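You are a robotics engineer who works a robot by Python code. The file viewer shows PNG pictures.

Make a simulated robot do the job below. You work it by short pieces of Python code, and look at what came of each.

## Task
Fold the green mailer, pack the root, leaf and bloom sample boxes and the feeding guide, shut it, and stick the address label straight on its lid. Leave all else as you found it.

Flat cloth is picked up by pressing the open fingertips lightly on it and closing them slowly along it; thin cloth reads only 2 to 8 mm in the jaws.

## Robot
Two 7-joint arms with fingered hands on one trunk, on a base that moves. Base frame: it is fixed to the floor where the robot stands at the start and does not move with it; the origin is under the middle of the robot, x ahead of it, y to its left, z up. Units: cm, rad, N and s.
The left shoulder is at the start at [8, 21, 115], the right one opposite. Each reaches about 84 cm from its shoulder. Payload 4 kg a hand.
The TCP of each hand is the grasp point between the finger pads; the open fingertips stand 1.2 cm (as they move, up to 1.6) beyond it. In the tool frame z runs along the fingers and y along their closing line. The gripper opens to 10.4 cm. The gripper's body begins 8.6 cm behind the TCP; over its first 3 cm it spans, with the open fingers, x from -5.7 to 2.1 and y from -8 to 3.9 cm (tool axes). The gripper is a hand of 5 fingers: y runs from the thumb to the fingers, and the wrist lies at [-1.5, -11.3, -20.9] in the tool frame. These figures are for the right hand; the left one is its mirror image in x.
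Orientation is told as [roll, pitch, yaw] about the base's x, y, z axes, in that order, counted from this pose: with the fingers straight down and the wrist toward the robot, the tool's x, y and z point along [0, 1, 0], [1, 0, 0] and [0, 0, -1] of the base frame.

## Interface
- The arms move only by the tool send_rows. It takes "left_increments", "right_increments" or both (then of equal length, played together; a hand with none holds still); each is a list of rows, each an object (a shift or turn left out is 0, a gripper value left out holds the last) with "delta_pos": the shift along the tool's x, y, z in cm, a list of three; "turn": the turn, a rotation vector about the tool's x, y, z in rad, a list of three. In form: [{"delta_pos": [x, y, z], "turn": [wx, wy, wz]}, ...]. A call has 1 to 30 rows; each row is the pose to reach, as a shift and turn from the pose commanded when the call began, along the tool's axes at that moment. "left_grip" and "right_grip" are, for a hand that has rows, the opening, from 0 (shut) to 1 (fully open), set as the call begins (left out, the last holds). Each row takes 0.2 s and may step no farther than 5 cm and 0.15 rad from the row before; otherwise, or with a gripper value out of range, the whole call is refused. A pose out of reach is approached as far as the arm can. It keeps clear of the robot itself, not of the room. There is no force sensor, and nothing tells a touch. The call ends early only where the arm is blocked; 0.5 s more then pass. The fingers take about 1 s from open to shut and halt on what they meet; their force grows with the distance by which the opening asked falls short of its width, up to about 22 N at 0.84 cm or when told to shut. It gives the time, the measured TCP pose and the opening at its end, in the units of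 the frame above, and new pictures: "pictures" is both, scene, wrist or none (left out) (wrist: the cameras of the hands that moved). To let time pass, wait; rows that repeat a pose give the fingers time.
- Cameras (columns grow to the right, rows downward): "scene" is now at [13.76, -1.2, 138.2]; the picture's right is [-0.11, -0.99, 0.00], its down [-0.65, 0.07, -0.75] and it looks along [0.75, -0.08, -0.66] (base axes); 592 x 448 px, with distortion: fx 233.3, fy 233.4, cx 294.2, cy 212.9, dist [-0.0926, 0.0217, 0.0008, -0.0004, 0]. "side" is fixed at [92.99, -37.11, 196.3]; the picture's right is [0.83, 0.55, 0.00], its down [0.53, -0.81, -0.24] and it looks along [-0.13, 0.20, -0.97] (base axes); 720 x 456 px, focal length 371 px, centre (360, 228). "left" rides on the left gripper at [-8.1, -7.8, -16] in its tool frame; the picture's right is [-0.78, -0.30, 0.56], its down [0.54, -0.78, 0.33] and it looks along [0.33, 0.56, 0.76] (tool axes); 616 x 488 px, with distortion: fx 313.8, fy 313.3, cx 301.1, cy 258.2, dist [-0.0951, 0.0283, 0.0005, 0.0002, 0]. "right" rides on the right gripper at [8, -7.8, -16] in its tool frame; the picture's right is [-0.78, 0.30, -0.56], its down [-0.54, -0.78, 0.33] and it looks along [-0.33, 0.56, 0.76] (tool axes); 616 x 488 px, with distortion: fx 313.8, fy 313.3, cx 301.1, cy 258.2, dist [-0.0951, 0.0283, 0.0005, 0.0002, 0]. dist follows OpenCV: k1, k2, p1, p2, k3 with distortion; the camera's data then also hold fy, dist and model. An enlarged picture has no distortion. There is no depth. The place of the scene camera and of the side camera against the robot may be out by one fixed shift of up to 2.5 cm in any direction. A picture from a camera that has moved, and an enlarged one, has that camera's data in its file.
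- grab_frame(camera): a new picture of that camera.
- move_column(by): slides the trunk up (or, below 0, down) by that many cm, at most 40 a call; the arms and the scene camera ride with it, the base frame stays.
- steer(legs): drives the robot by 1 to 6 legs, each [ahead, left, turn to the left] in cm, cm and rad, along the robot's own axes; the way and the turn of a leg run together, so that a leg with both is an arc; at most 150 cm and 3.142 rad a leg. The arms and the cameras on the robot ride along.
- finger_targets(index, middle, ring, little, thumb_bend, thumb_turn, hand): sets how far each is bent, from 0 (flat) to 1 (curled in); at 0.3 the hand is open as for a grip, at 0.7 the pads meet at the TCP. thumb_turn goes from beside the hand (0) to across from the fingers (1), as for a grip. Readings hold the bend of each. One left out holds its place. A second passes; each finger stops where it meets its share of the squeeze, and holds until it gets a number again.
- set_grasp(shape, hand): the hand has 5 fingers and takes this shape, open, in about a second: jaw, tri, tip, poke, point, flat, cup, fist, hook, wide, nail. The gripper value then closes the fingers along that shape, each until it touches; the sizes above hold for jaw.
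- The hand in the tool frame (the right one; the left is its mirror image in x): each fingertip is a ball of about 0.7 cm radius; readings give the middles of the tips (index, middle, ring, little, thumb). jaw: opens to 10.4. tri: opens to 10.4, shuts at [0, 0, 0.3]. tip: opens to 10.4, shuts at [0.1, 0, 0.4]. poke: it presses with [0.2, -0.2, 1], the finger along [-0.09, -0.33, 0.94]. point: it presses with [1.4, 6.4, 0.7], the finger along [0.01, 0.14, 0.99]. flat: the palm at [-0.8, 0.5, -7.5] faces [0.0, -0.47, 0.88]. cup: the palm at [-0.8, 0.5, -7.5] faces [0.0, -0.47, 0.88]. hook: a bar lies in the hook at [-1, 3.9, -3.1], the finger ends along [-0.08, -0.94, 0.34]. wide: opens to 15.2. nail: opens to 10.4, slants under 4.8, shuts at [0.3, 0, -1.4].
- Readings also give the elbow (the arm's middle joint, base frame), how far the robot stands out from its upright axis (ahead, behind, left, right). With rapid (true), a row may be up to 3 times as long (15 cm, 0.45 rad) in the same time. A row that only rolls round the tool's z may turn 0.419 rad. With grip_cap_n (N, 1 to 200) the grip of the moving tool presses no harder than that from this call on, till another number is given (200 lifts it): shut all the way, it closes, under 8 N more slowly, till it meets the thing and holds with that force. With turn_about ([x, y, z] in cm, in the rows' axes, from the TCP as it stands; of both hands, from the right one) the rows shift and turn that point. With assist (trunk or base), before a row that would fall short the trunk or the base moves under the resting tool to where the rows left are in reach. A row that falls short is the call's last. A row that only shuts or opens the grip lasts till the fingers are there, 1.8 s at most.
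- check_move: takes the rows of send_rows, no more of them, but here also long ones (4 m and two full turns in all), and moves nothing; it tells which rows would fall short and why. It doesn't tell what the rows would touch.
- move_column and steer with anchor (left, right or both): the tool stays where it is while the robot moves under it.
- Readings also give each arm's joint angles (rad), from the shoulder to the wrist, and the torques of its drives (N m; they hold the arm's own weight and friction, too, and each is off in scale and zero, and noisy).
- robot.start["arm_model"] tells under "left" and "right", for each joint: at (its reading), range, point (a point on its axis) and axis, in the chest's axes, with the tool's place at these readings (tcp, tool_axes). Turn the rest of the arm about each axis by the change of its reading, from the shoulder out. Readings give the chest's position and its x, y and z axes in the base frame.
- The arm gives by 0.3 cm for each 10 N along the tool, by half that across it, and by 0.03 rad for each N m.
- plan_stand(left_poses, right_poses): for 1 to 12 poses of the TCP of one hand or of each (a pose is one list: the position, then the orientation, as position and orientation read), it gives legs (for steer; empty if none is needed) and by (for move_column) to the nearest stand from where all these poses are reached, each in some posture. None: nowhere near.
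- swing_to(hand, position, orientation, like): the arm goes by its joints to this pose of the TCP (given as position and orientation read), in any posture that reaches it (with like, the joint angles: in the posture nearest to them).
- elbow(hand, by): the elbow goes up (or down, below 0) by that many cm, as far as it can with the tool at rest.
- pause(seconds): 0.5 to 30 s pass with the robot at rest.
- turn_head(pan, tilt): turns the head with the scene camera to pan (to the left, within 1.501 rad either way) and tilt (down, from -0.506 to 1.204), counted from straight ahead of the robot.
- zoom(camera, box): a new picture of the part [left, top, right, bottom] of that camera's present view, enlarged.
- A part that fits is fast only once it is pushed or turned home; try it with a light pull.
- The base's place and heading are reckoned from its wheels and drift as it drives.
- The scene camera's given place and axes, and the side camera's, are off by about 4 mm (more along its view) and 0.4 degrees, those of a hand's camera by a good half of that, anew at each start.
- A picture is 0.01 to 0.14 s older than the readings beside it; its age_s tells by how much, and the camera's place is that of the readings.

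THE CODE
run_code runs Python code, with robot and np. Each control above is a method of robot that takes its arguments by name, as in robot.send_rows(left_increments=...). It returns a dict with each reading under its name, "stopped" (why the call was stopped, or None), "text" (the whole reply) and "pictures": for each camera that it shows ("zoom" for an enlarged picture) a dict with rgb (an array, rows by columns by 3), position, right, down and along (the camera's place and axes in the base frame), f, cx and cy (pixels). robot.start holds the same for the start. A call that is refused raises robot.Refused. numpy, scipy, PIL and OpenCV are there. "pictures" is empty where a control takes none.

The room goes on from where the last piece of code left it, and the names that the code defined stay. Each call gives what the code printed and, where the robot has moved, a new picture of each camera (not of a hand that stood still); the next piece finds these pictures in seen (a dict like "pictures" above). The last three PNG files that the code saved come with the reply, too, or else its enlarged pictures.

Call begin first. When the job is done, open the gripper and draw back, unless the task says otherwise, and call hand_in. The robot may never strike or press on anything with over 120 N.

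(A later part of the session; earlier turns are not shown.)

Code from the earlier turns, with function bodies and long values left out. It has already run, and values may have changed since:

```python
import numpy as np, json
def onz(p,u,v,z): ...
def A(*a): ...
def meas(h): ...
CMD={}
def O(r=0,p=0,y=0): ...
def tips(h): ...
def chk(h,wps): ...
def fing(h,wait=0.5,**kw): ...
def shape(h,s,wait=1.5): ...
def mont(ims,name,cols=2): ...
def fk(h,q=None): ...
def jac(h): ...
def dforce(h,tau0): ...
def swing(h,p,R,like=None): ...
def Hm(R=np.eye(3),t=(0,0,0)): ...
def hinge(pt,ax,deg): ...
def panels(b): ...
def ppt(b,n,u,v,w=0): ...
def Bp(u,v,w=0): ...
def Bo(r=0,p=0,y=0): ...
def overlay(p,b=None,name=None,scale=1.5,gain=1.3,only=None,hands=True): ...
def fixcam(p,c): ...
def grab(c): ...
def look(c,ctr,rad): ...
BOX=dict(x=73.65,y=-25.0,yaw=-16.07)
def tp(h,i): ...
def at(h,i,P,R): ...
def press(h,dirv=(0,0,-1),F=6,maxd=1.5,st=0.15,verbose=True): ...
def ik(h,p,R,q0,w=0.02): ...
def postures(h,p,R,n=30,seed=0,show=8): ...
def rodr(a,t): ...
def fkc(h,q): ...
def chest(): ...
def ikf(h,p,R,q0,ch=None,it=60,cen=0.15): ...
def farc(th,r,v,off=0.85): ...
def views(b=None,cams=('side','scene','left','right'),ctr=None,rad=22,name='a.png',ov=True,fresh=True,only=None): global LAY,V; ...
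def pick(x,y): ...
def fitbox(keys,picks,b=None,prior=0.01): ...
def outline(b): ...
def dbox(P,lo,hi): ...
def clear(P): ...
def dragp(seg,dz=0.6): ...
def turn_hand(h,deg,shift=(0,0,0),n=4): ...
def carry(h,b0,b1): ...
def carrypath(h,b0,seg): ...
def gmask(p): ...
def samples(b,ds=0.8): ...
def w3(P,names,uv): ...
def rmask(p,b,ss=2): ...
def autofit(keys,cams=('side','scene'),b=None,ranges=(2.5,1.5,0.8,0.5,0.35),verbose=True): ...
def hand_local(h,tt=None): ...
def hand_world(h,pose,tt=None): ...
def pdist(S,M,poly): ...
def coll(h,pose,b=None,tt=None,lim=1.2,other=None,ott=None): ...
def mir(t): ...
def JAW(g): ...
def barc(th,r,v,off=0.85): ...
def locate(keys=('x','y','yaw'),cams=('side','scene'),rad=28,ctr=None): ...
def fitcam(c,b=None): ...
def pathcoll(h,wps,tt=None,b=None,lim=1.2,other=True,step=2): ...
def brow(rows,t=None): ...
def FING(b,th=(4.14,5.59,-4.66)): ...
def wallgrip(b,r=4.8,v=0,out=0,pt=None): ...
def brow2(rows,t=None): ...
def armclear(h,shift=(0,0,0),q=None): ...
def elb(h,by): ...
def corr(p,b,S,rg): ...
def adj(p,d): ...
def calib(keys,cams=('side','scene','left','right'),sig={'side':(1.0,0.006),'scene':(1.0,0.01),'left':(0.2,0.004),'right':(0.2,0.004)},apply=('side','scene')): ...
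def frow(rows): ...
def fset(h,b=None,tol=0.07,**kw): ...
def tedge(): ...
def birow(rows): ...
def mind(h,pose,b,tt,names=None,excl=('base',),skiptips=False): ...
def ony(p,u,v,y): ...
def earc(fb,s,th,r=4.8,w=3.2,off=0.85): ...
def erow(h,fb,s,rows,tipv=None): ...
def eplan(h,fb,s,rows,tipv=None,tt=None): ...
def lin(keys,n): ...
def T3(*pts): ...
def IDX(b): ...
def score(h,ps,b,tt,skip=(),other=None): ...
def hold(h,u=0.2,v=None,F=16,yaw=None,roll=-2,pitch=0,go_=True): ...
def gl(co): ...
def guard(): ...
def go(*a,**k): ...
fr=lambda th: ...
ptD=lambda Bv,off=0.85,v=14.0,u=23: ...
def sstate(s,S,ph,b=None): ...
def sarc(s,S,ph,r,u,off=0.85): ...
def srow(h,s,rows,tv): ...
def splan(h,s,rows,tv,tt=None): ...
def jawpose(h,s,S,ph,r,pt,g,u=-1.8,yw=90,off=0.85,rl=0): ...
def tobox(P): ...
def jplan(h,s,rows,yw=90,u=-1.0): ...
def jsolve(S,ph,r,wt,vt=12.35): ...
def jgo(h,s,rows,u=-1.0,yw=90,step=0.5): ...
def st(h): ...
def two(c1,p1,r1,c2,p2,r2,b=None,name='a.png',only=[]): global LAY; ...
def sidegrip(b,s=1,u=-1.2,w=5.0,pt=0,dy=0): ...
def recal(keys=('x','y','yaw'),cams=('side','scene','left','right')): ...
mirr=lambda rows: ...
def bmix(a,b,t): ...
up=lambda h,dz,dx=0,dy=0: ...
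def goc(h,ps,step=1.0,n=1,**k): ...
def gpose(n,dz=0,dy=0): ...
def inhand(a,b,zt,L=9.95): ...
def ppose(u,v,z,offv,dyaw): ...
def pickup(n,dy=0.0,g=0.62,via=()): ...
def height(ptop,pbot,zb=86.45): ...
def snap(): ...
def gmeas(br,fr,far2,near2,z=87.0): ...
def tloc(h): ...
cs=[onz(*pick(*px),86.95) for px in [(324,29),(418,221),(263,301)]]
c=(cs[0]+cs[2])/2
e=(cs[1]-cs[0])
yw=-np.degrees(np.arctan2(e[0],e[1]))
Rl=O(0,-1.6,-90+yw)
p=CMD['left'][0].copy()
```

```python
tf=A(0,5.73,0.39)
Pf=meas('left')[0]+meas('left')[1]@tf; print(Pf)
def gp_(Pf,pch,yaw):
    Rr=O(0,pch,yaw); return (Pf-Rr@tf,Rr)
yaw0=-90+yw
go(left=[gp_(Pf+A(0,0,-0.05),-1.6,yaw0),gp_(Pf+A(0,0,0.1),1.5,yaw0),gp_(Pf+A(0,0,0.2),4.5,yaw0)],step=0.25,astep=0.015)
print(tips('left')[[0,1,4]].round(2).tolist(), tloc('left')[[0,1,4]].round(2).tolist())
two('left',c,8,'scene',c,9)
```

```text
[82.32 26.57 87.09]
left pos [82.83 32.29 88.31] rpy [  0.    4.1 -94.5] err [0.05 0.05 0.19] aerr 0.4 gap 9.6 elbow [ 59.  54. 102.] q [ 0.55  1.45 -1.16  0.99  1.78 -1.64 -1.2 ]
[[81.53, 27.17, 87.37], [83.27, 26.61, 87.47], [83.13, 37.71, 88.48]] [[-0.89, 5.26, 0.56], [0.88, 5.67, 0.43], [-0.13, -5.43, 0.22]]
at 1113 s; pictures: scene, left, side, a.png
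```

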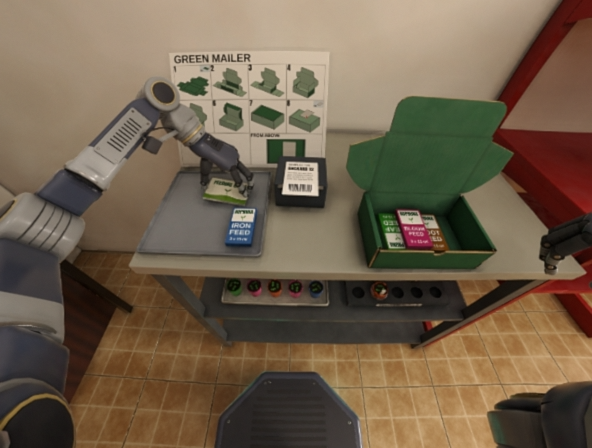

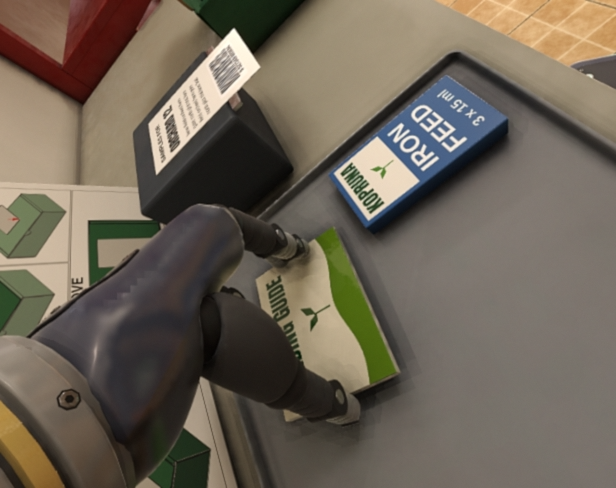

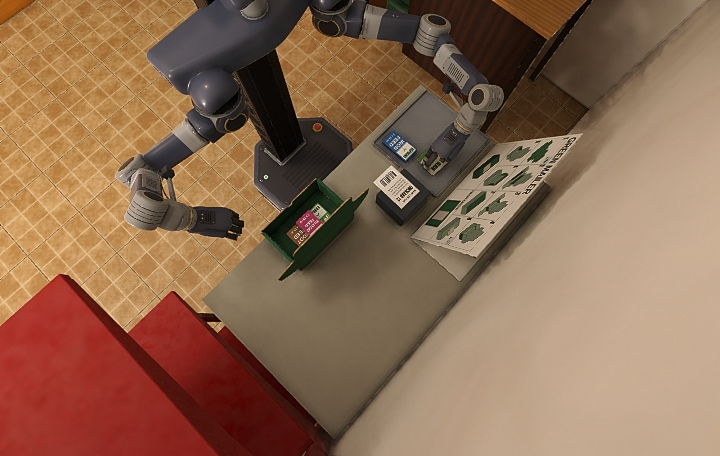

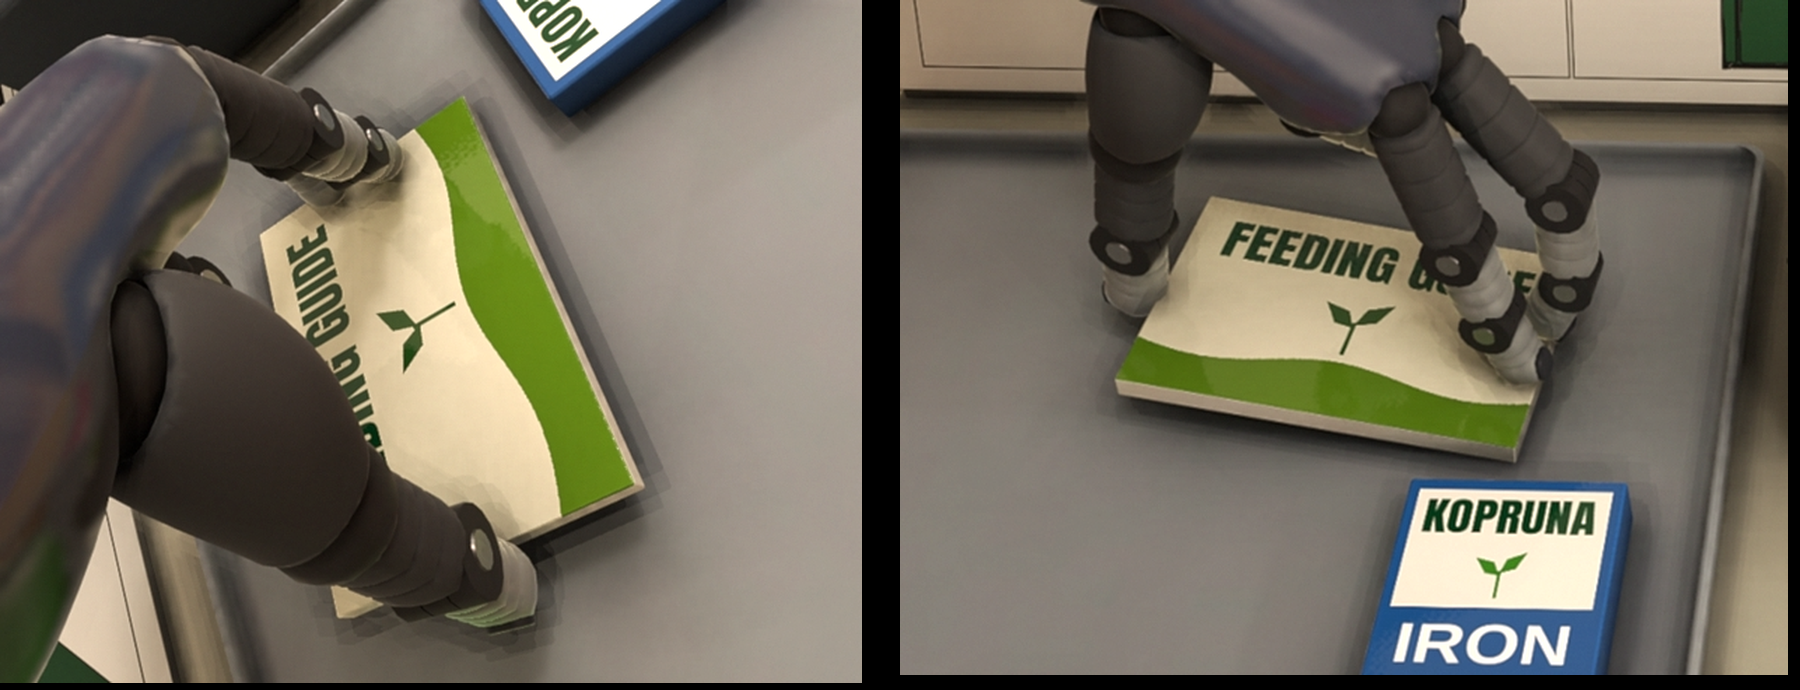

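```python
go(left=gp_(Pf+A(-0.5,3.0,0.2),4.5,yaw0),step=0.4)
print(tips('left')[[0,1,4]].round(2).tolist(), tloc('left')[[0,1,4]].round(2).tolist())
if st('left') is None or True:
    two('left',c+A(0,3,0),8,'scene',c+A(0,3,0),11)
```

```text
left pos [82.25 35.16 88.42] rpy [  0.    4.  -94.5] err [-0.04 -0.08  0.3 ] aerr 0.5 gap 9.75 elbow [ 58.  55. 102.] q [ 0.62  1.44 -1.17  1.    1.8  -1.67 -1.24]
[[80.95, 30.04, 87.49], [82.68, 29.48, 87.59], [82.55, 40.41, 88.49]] [[-0.89, 5.26, 0.56], [0.88, 5.67, 0.43], [-0.11, -5.25, 0.3]]
gap 9.75 tips [[10.7, 41.7, 1.2], [12.4, 41.2, 1.3], [14.4, 46.7, 8.5], [12.1, 52.1, 2.2]]
at 1115 s; pictures: scene, left, side, a.png
```

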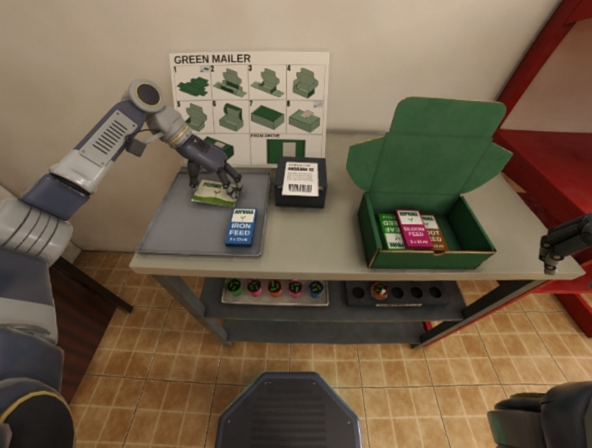

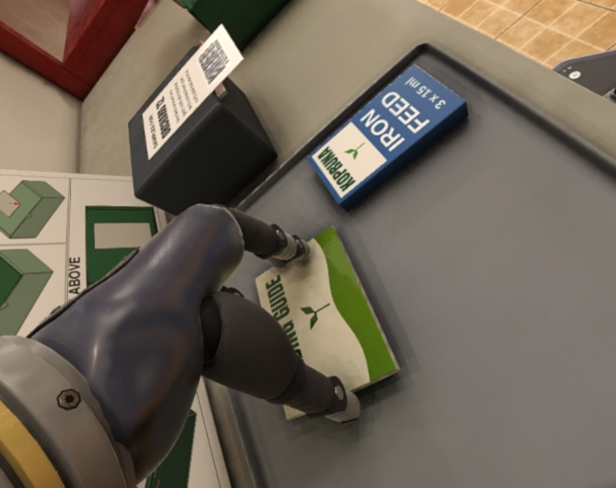

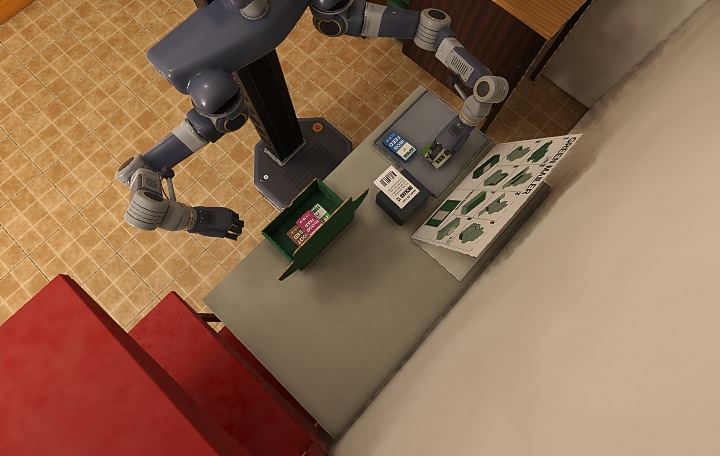

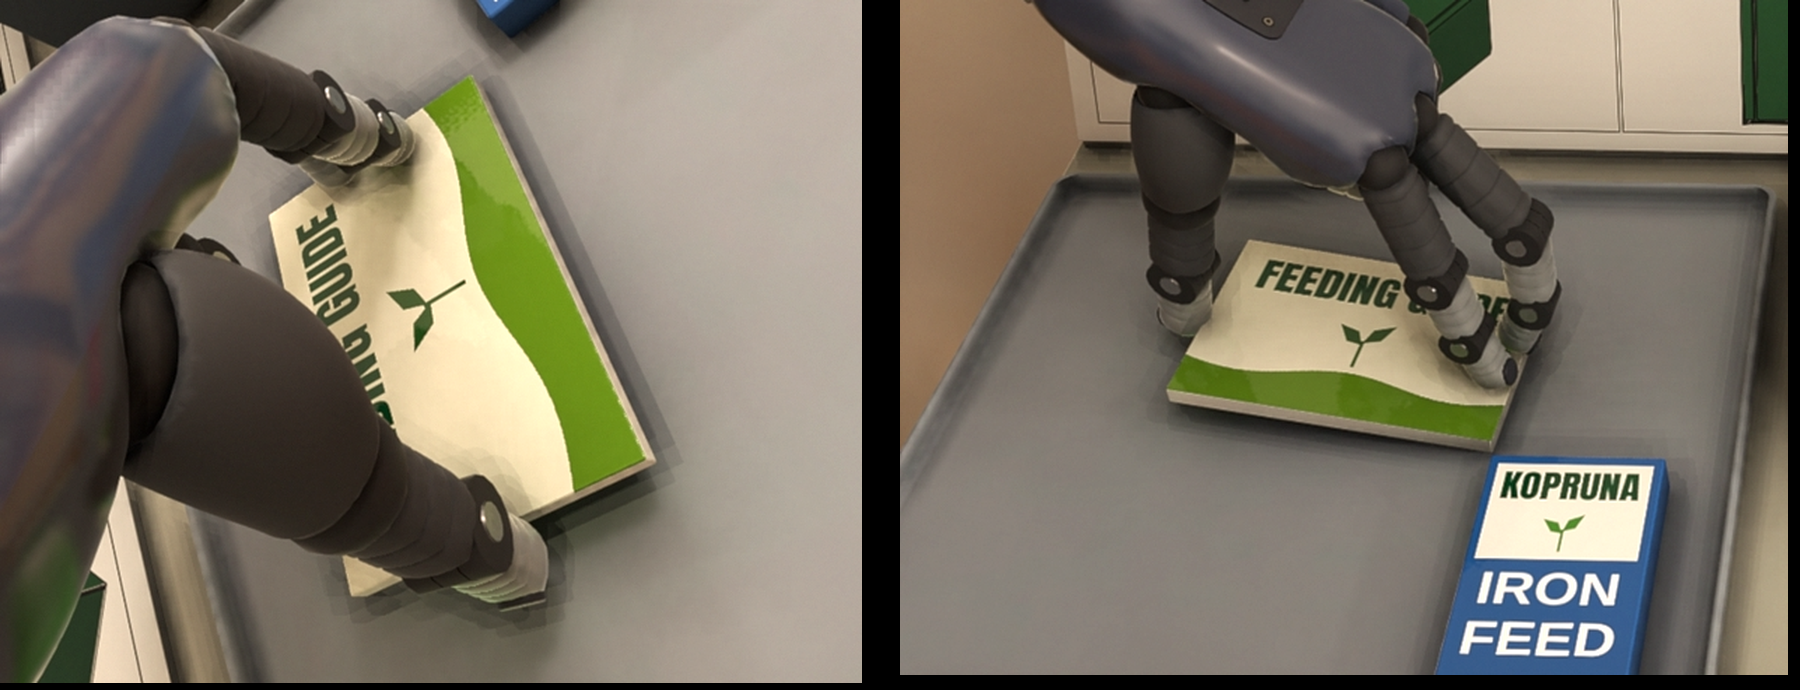

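```python
go(left=gp_(Pf+A(-1.5,10.0,0.25),4.7,yaw0),step=0.5)
print(tips('left')[[0,1,4]].round(2).tolist(), tloc('left')[[0,1,4]].round(2).tolist())
two('left',c+A(-1.5,11,0),8,'scene',c+A(-1.5,10,0),10)
```

```text
left pos [81.52 42.27 88.37] rpy [ -0.1   4.1 -94.4] err [0.24 0.03 0.18] aerr 0.6 gap 9.75 elbow [ 55.  58. 102.] q [ 0.73  1.45 -1.16  0.95  1.81 -1.75 -1.37]
[[80.18, 37.3, 87.52], [81.96, 36.59, 87.53], [81.87, 47.59, 88.4]] [[-0.95, 5.1, 0.49], [0.88, 5.67, 0.43], [-0.06, -5.32, 0.35]]
at 1119 s; pictures: scene, left, side, a.png
```

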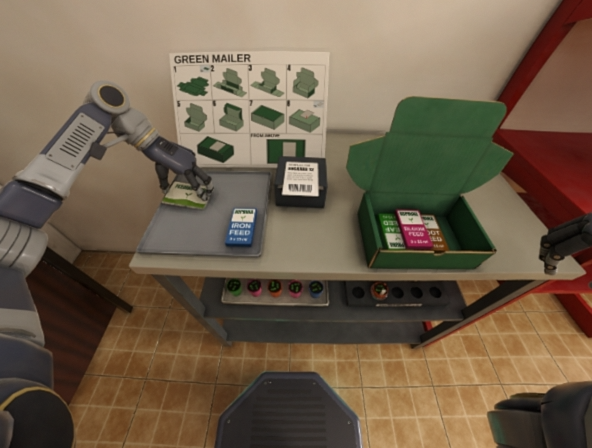

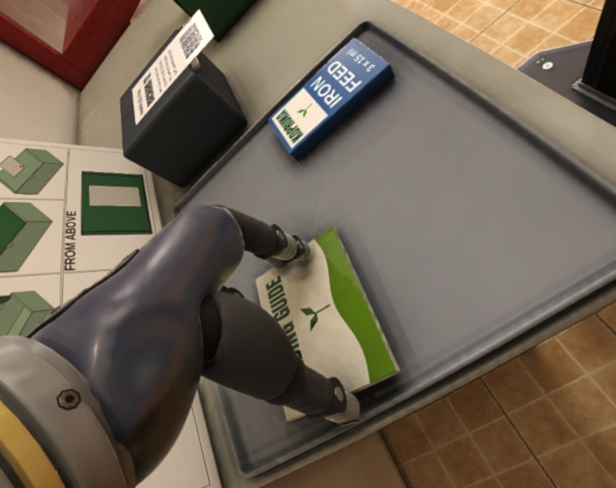

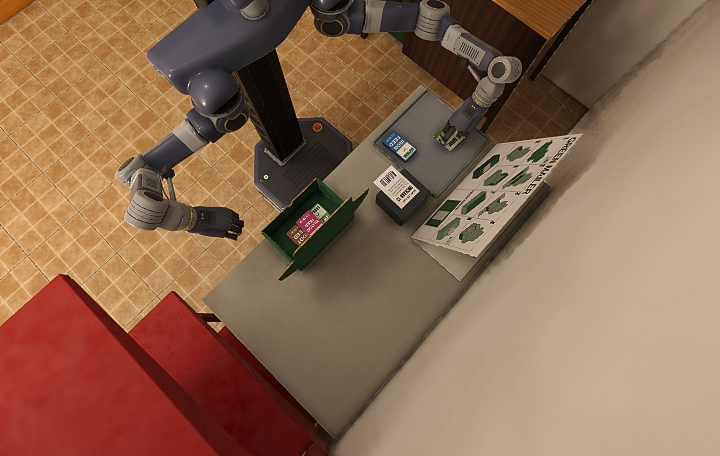

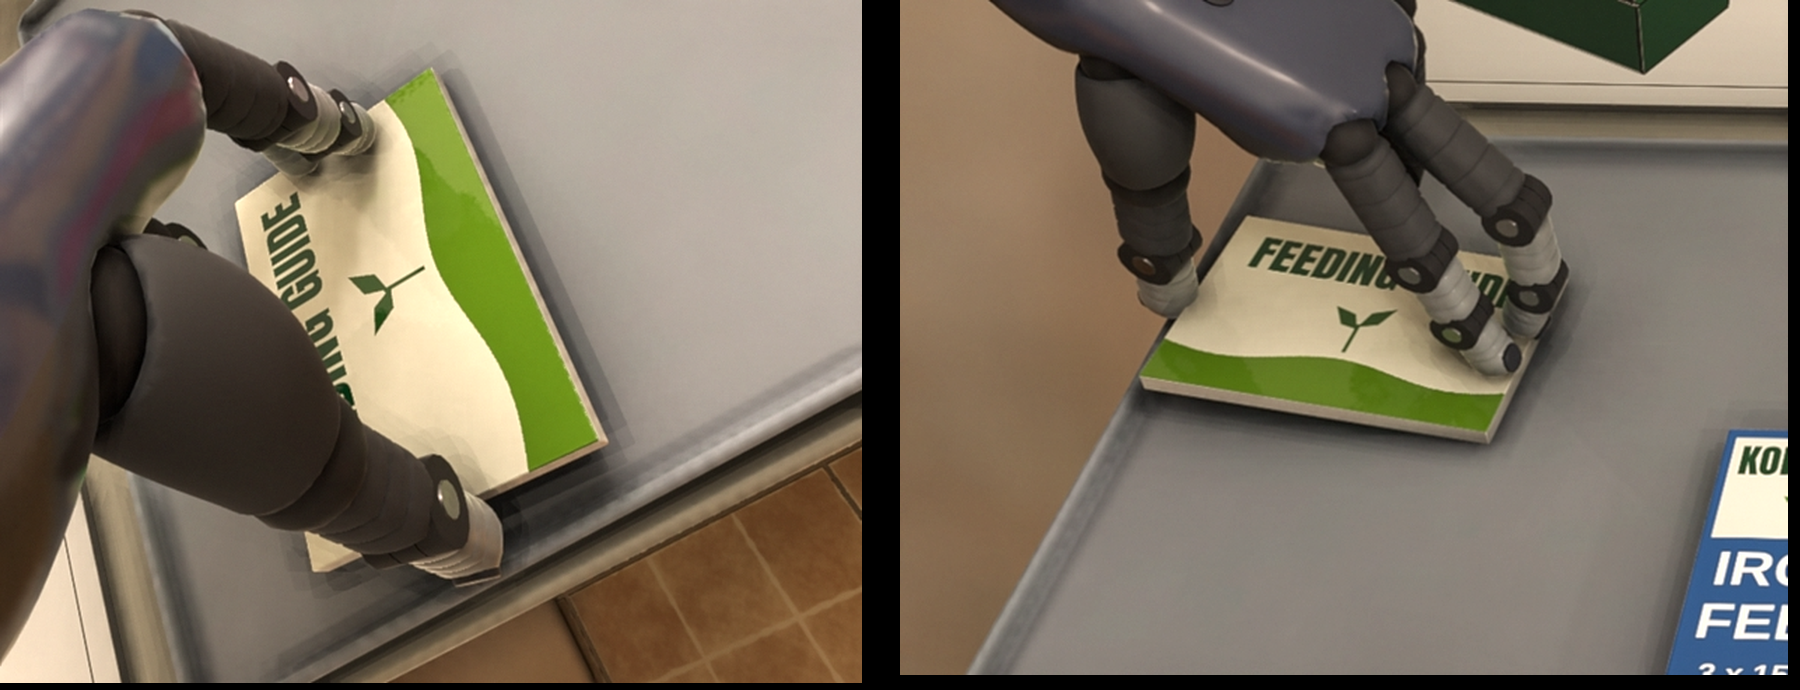

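```python
go(left=gp_(Pf+A(-1.5,13.3,0.25),4.7,yaw0),step=0.4)
print(tips('left')[[0,1,4]].round(2).tolist())
go(left=gp_(Pf+A(-1.5,13.3,0.3),3.0,yaw0),step=0.3,astep=0.01)
print(tips('left')[[0,1,4]].round(2).tolist())
two('left',c+A(-1.5,13,0),8,'scene',c+A(-1.5,13,0),10)
```

```text
left pos [81.12 45.38 88.57] rpy [  0.2   4.4 -94.6] err [-0.16 -0.16  0.38] aerr 0.4 gap 9.64 elbow [ 54.  59. 102.] q [ 0.77  1.45 -1.15  0.9   1.79 -1.79 -1.45]
[[79.84, 40.25, 87.62], [81.55, 39.7, 87.71], [81.59, 50.55, 88.59]]
left pos [81.27 45.64 88.25] rpy [  0.1   2.9 -94.4] err [-0.02  0.08  0.17] aerr 0.3 gap 9.39 elbow [ 55.  59. 102.] q [ 0.76  1.45 -1.14  0.88  1.8  -1.79 -1.47]
[[79.92, 40.38, 87.55], [81.71, 39.94, 87.54], [81.61, 50.77, 88.08]]
at 1122 s; pictures: scene, left, side, a.png
```

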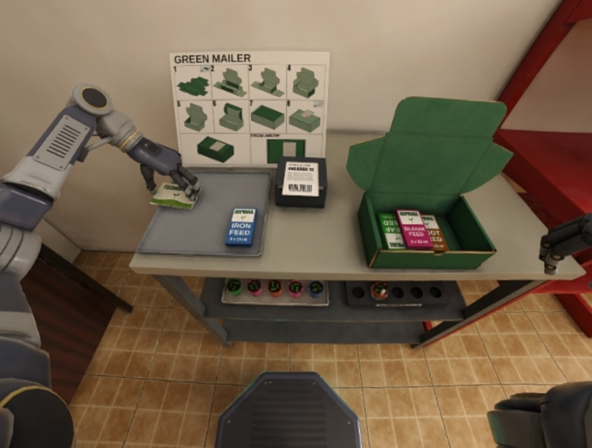

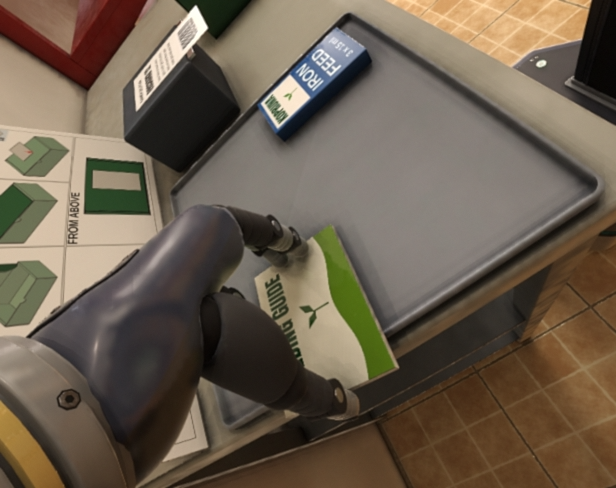

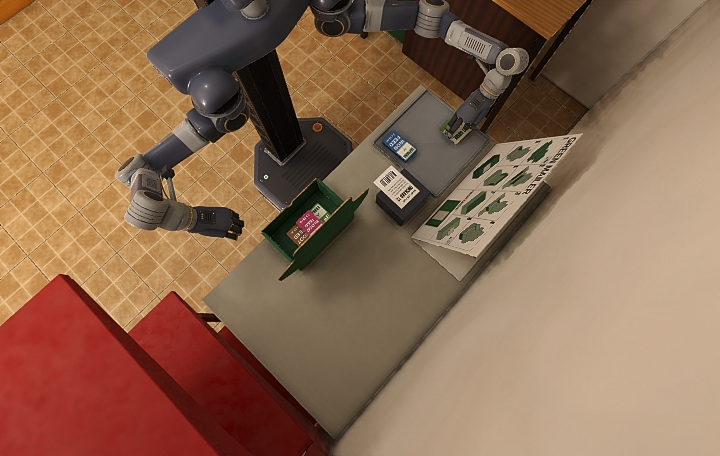

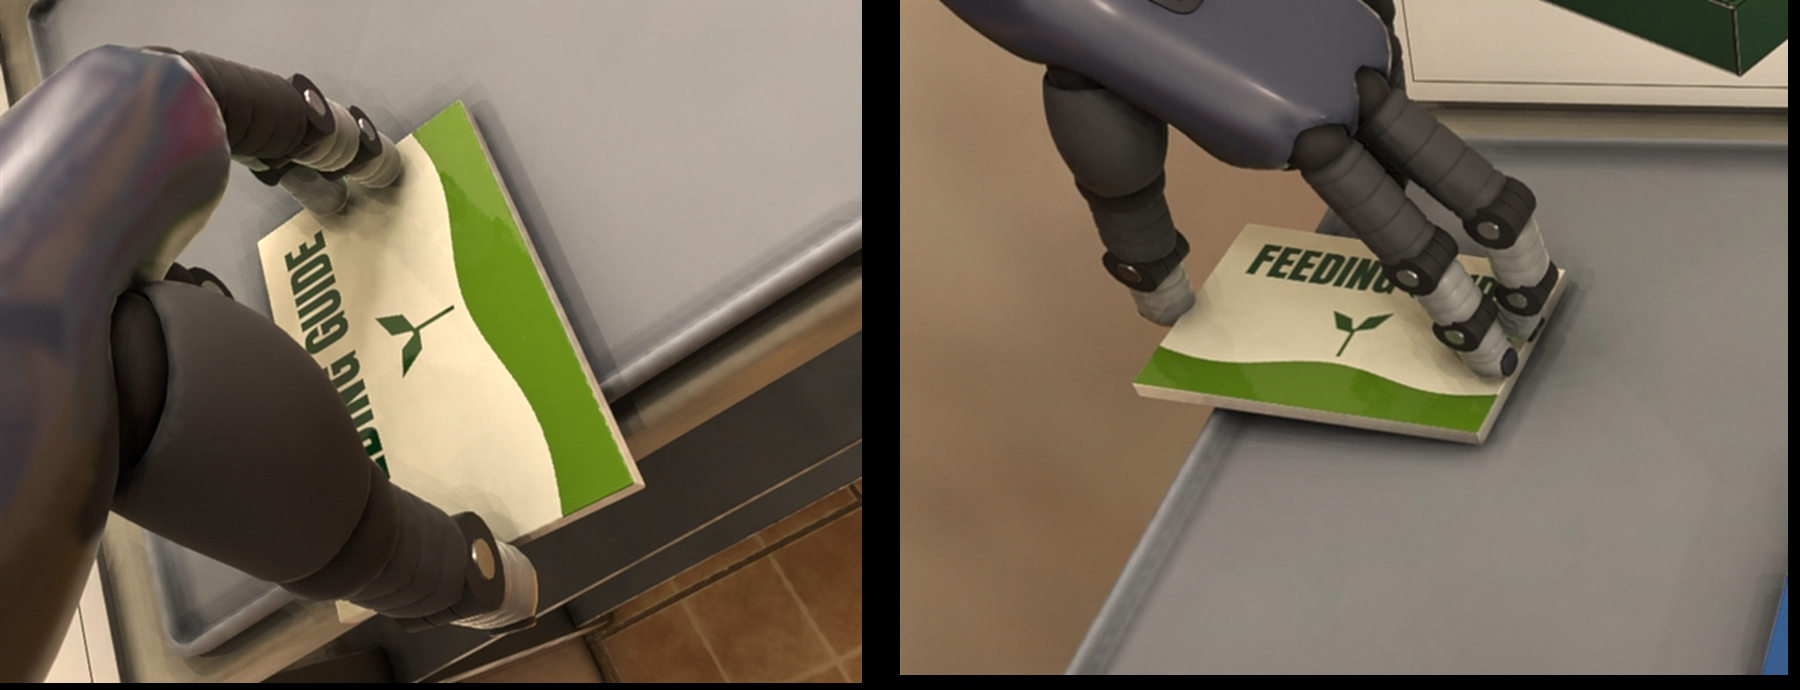

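```python
go(left=CMD['left'],lg=1.0); robot.pause(seconds=0.5)
go(left=up('left',1.0,dy=0.2),step=0.4)
go(left=up('left',5),step=1.5,cap=200)
wps=[(A(80,45,95),O(0,0,-50)),(A(80.5,44.8,93.5),O(0,0,-4.5))]
print(chk('left',wps))
go(left=wps,step=2,lg=0.82)
two('left',A(81,45,87.2),8,'scene',A(81,45,87.2),10)
```

```text
left pos [81.27 45.64 88.2 ] rpy [  0.1   3.  -94.5] err [-0.02  0.08  0.12] aerr 0.2 gap 9.69 elbow [ 54.  59. 102.] q [ 0.76  1.45 -1.14  0.88  1.8  -1.79 -1.47]
left pos [81.37 45.83 89.04] rpy [  0.1   3.2 -94.5] err [ 0.09  0.07 -0.04] aerr 0.2 gap 9.89 elbow [ 55.  59. 102.] q [ 0.76  1.46 -1.13  0.87  1.8  -1.81 -1.46]
left pos [81.25 45.81 94.16] rpy [  0.1   3.2 -94.5] err [-0.04  0.05  0.08] aerr 0.2 gap 9.89 elbow [ 55.  58. 105.] q [ 0.74  1.56 -1.09  0.83  1.85 -1.88 -1.43]
every row is in reach
left fingertips at the last pose, as now bent (base frame): [[92.2, 28.0, 93.2], [93.0, 29.5, 93.2], [87.0, 32.7, 99.2], [87.1, 33.8, 99.8], [81.4, 31.6, 93.5]]
left pos [80.72 44.8  93.58] rpy [-0.2  0.  -4.5] err [ 0.22 -0.    0.08] aerr 0.2 gap 8.74 elbow [ 46.  64. 105.] q [ 1.1   1.54 -1.25  1.68  1.28 -1.31  0.48]
at 1134 s; pictures: scene, left, side, a.png
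```

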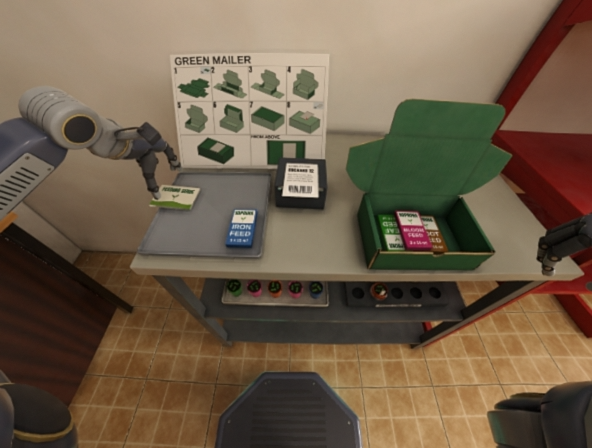

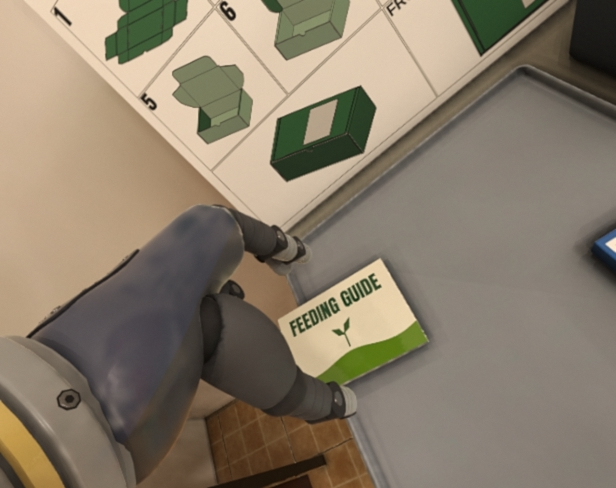

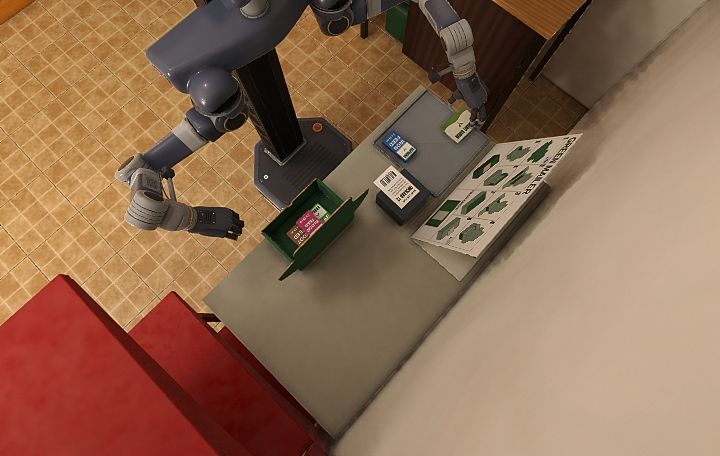

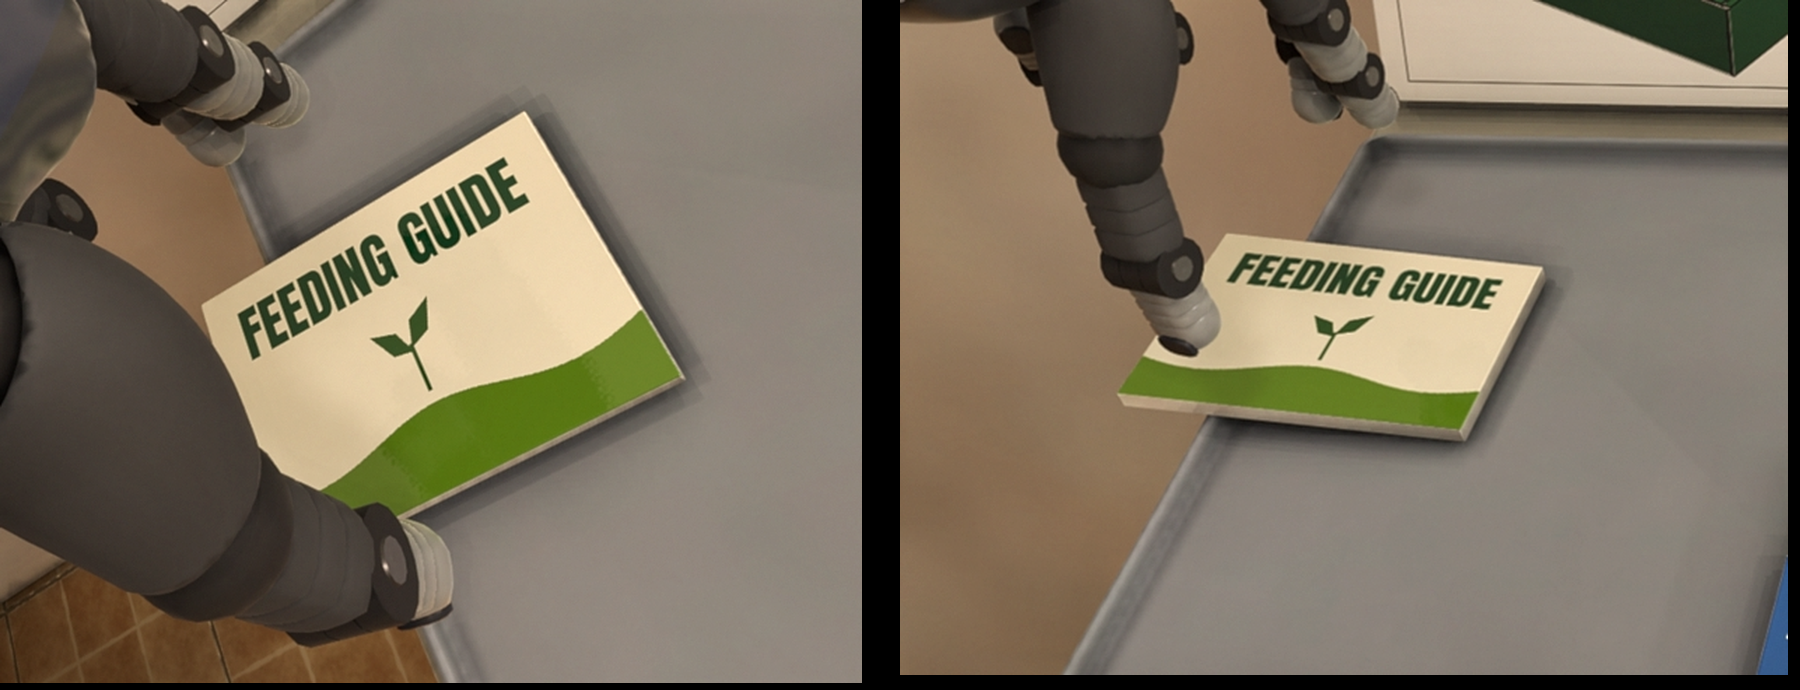

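```python
BR=T3((524,113),(1542,267)); FR=T3((680,374),(1462,431)); BL=T3((202,306),(1227,234)); print(BR,FR,BL)
br=onz(*pick(524,113),86.95); fr=onz(*pick(680,374),86.95)
for z in (87.7,87.9,88.1,88.3): 
    bl=onz(*pick(202,306),z); print(z,bl,np.linalg.norm(bl-br))
print(br,fr)
```

```text
(array([83.95, 39.88, 87.87]), np.float64(0.01)) (array([77.02, 40.37, 87.53]), np.float64(0.06)) (array([84.29, 49.78, 88.86]), np.float64(0.15))
87.7 [85.03 50.31 87.7 ] 10.368914100196044
87.9 [84.91 50.2  87.9 ] 10.263197689958966
88.1 [84.79 50.08 88.1 ] 10.163011305292342
88.3 [84.67 49.96 88.3 ] 10.068520026409379
[84.44 39.99 86.95] [77.19 40.39 86.95]
at 1134 s; pictures: none, as the robot has not moved
```

```python
c=A(81.1,45.33,87.4); Ru=O(0,-0.4,-3.2)
go(left=(A(c[0],c[1]+0.35,89.8),Ru),step=1.5,quiet=True)
goc('left',(A(c[0],c[1]+0.35,88.6),Ru))
print(tips('left')[[0,1,4]].round(2).tolist())
for i in range(7):
    go(left=up('left',-0.22),step=0.3,quiet=True); print(CMD['left'][0][2].round(2), meas('left')[0].round(2), tips('left')[[0,1,4],2])
    if meas('left')[0][2]-CMD['left'][0][2]>0.25: break
two('left',c,8,'scene',c,9)
```

```text
left at [81.07 45.61 88.57] want [81.1  45.68 88.6 ]
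[[85.93, 44.53, 88.15], [86.16, 46.22, 88.19], [76.07, 45.81, 88.24]]
88.38 [81.15 45.86 88.42] [88.   88.04 88.09]
88.16 [81.13 45.7  88.22] [87.8  87.84 87.89]
87.94 [81.15 45.71 88.07] [87.65 87.69 87.74]
87.72 [81.06 45.72 87.92] [87.5  87.54 87.59]
87.5 [81.06 45.58 87.54] [87.12 87.16 87.21]
87.28 [81.26 45.65 87.51] [87.11 87.22 87.08]
87.06 [81.28 45.62 87.49] [87.1  87.21 87.05]
at 1140 s; pictures: scene, left, side, a.png
```

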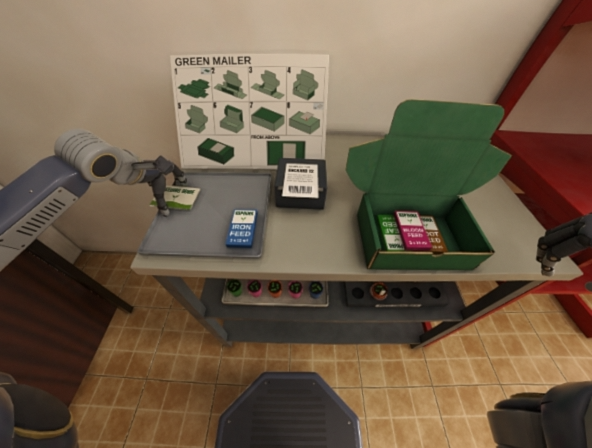

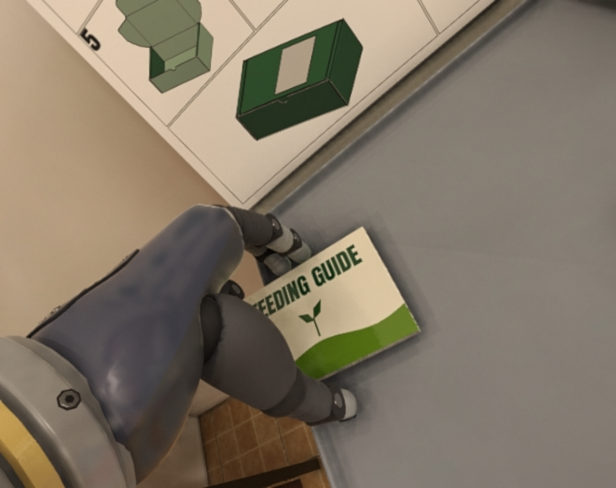

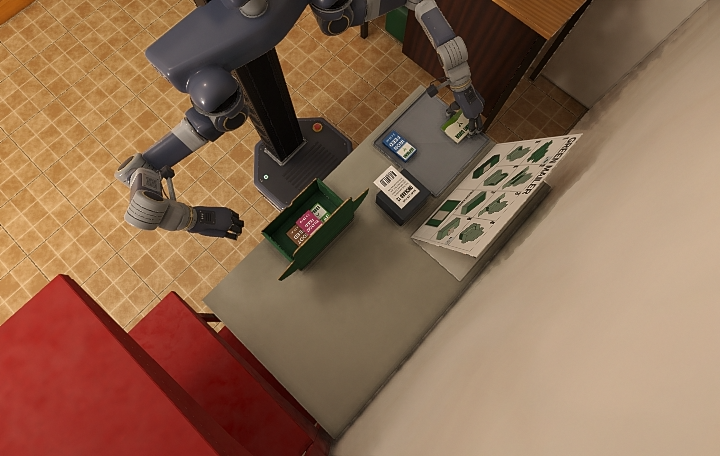

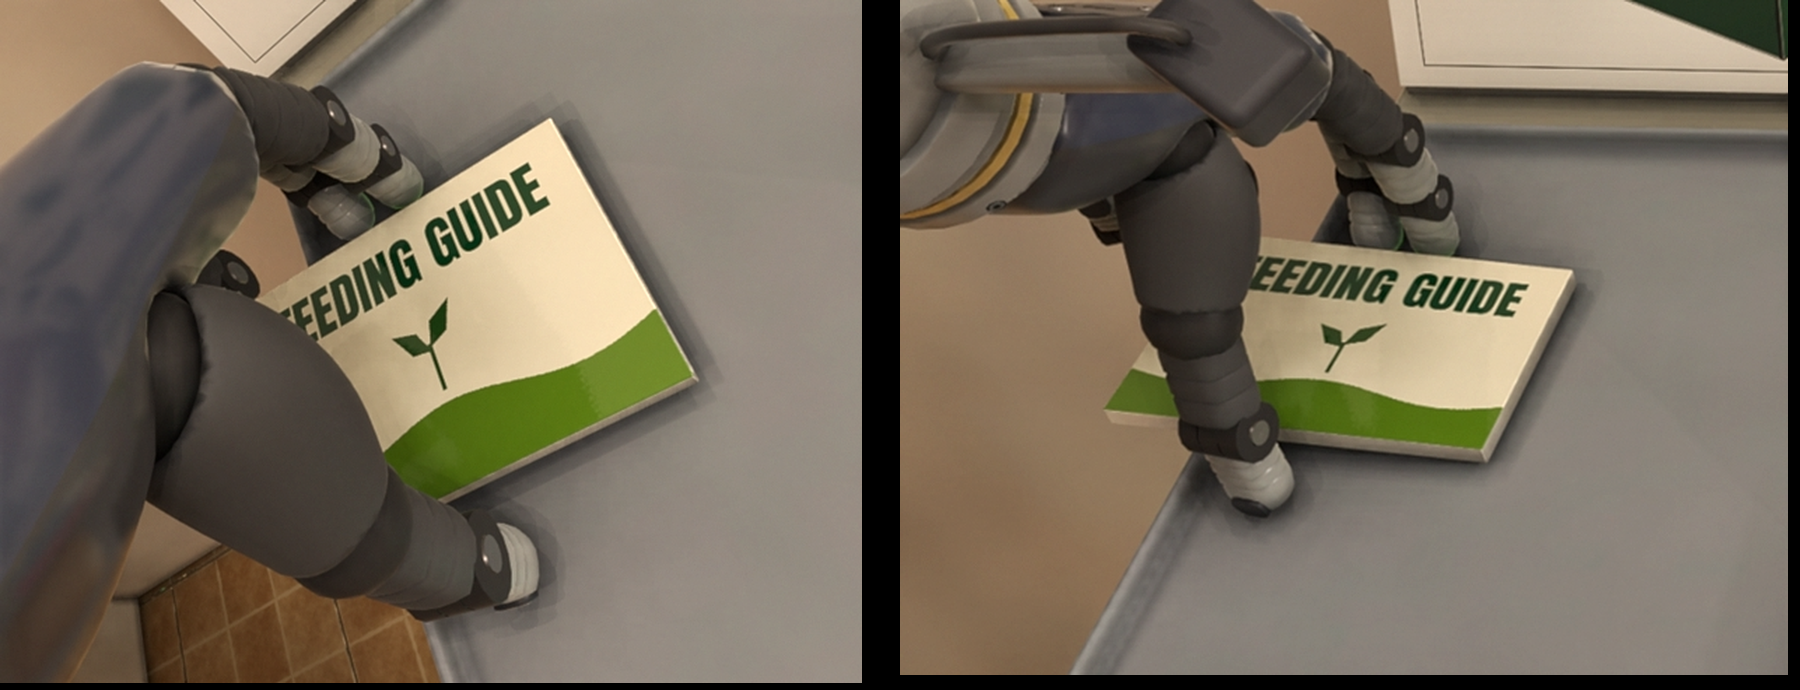

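```python
go(left=up('left',0.3),step=0.3,quiet=True)
go(left=CMD['left'],lg=0.56,cap=6); robot.pause(seconds=1.2); go(left=CMD['left']); print(tips('left')[[0,1,4]].round(2).tolist(), tloc('left')[[0,1,4]].round(2).tolist())
go(left=[up('left',0.7,dy=-0.3),up('left',1.5,dy=-4.5)],step=0.5)
for i in range(4):
    r=robot.pause(seconds=0.8); print(r['clock'],r['left_finger_gap'],r['left_position'][2],r['left_fingertips'][0],r['left_fingertips'][1],r['left_fingertips'][4])
two('left',meas('left')[0],8,'scene',meas('left')[0],9)
```

```text
left pos [81.09 45.71 87.52] rpy [ 0.1 -0.7 -3.4] err [-0.01  0.03  0.16] aerr 0.3 gap 7.17 elbow [ 45.  64. 101.] q [ 1.13  1.41 -1.37  1.69  1.13 -1.2   0.49]
left pos [81.07 45.7  87.51] rpy [-0.1 -0.4 -3.3] err [-0.03  0.02  0.15] aerr 0.2 gap 7.21 elbow [ 45.  64. 102.] q [ 1.13  1.41 -1.37  1.69  1.13 -1.2   0.49]
[[85.19, 44.67, 87.18], [85.49, 46.35, 87.06], [76.77, 46.0, 87.17]] [[-0.79, 4.17, 0.36], [0.9, 4.37, 0.48], [0.05, -4.31, 0.31]]
left pos [81.17 41.08 89.03] rpy [ 0.  -0.3 -3.3] err [ 0.07 -0.1   0.17] aerr 0.1 gap 7.09 elbow [ 48.  63. 103.] q [ 1.03  1.46 -1.36  1.73  1.11 -1.26  0.64]
1146.3 7.09 89.02 [-0.94, 4.15, 0.37] [0.9, 4.37, 0.48] [0.05, -4.31, 0.31]
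1147.1 7.09 89.02 [-0.94, 4.15, 0.37] [0.9, 4.37, 0.48] [0.05, -4.31, 0.31]
1147.9 7.08 89.02 [-0.94, 4.15, 0.37] [0.9, 4.37, 0.48] [0.05, -4.31, 0.31]
1148.7 7.08 89.02 [-0.94, 4.15, 0.37] [0.9, 4.37, 0.48] [0.05, -4.31, 0.31]
at 1149 s; pictures: scene, left, side, a.png
```

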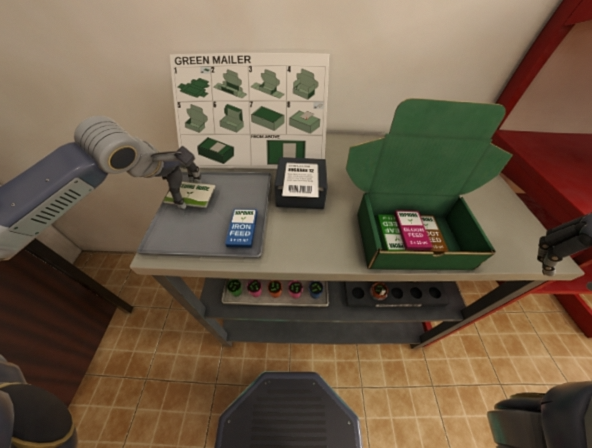

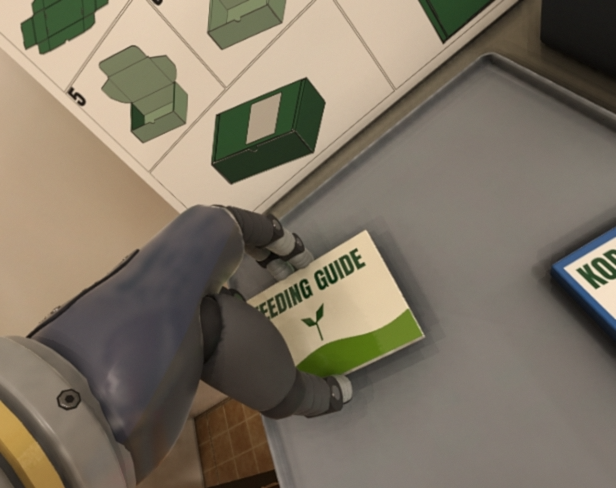

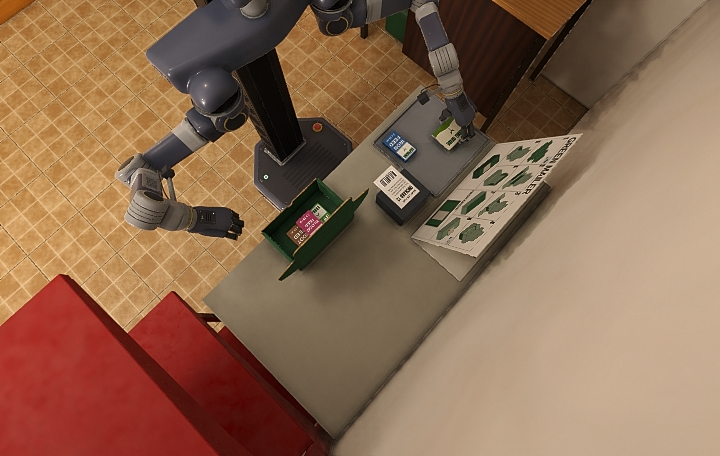

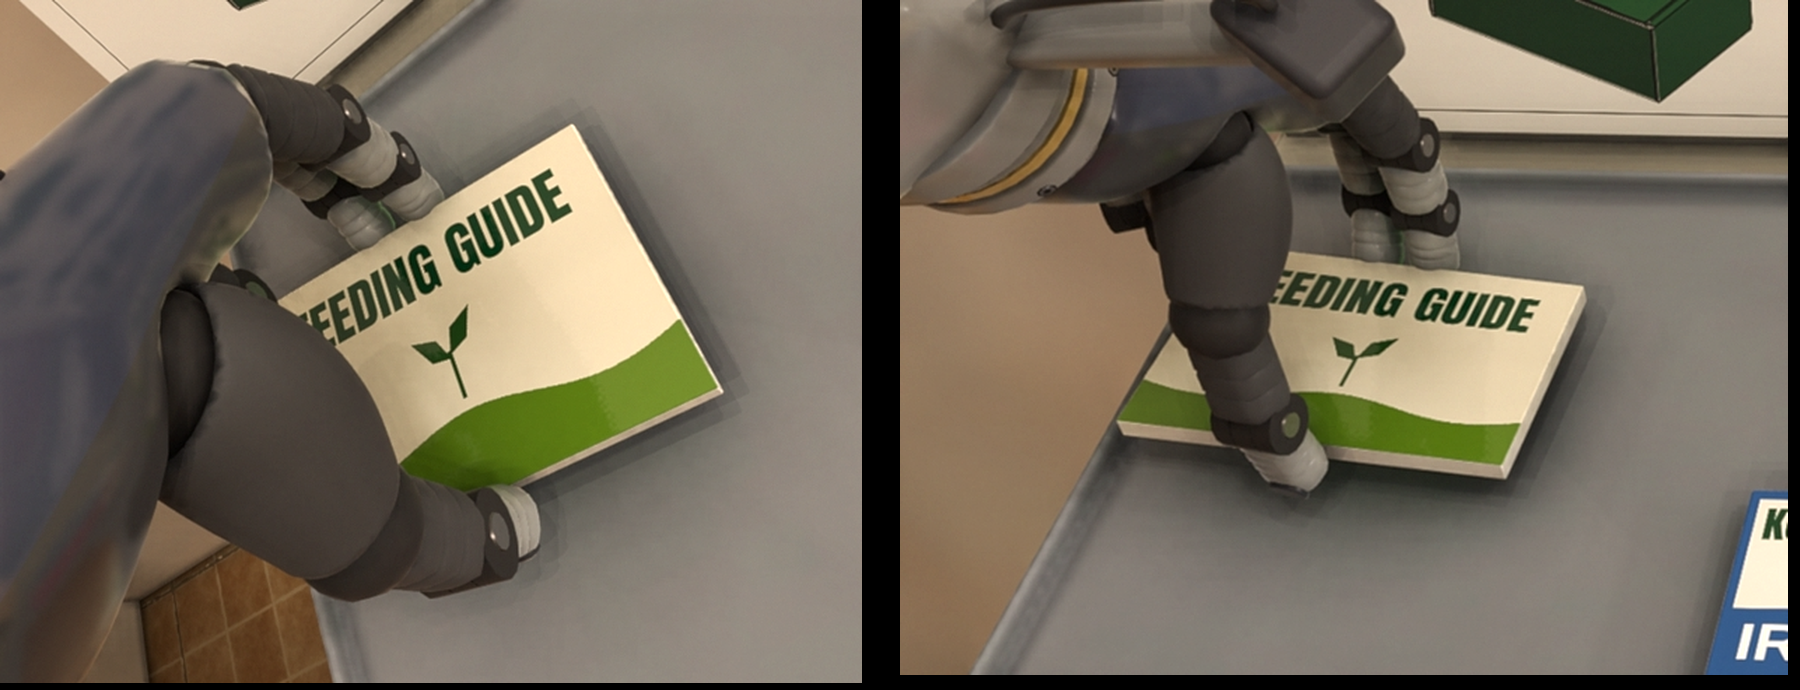

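```python
Rp=O(-1,0,-90+BOX['yaw']); Pp=Bp(1.0,0.3,0); Pp[2]=90.07
wps=[(A(79,40,93),Ru),(A(75,38,97),O(0,0,-45)),(A(70,35,98.5),O(0,0,-90)),(A(68,25,98.5),O(0,0,-90)),(A(68,0,98.5),Rp),(Pp+A(-1.2,0,8.5),Rp),(Pp+A(0,0,6),Rp)]
print(chk('left',wps))
go(left=wps,step=2.0,astep=0.08)
go(left=(Pp+A(0,0,2.5),Rp),step=1.0)
goc('left',(Pp+A(0,0,1.0),Rp))
print(np.array([tobox(t) for t in tips('left')]))
views(BOX,ctr=Bp(0,0,3),rad=14,ov=False)
```

```text
every row is in reach
left fingertips at the last pose, as now bent (base frame): [[65.9, -27.3, 95.8], [67.6, -27.7, 95.7], [70.2, -23.4, 102.7], [71.4, -23.4, 103.2], [68.4, -19.1, 95.8]]
left pos [ 70.54 -11.13  96.11] rpy [ -0.7   0.1 -90.8] err [-0.06  0.09  0.04] aerr 0.3 gap 7.26 elbow [ 63.  28. 109.] q [-0.36  1.68 -1.32  0.82  1.74 -1.24 -0.41]
left pos [ 70.52 -11.21  92.73] rpy [ -0.7   0.1 -90.8] err [-0.09  0.    0.16] aerr 0.3 gap 7.26 elbow [ 64.  28. 107.] q [-0.35  1.61 -1.33  0.86  1.7  -1.18 -0.41]
left at [ 70.53 -11.35  91.12] want [ 70.6  -11.22  91.07]
[[-0.02 -3.99  4.45]
 [ 1.82 -4.21  4.31]
 [ 3.6   0.54 11.42]
 [ 4.74  0.73 11.85]
 [ 0.98  4.47  4.52]]
at 1163 s; pictures: scene, left, side, a.png
```

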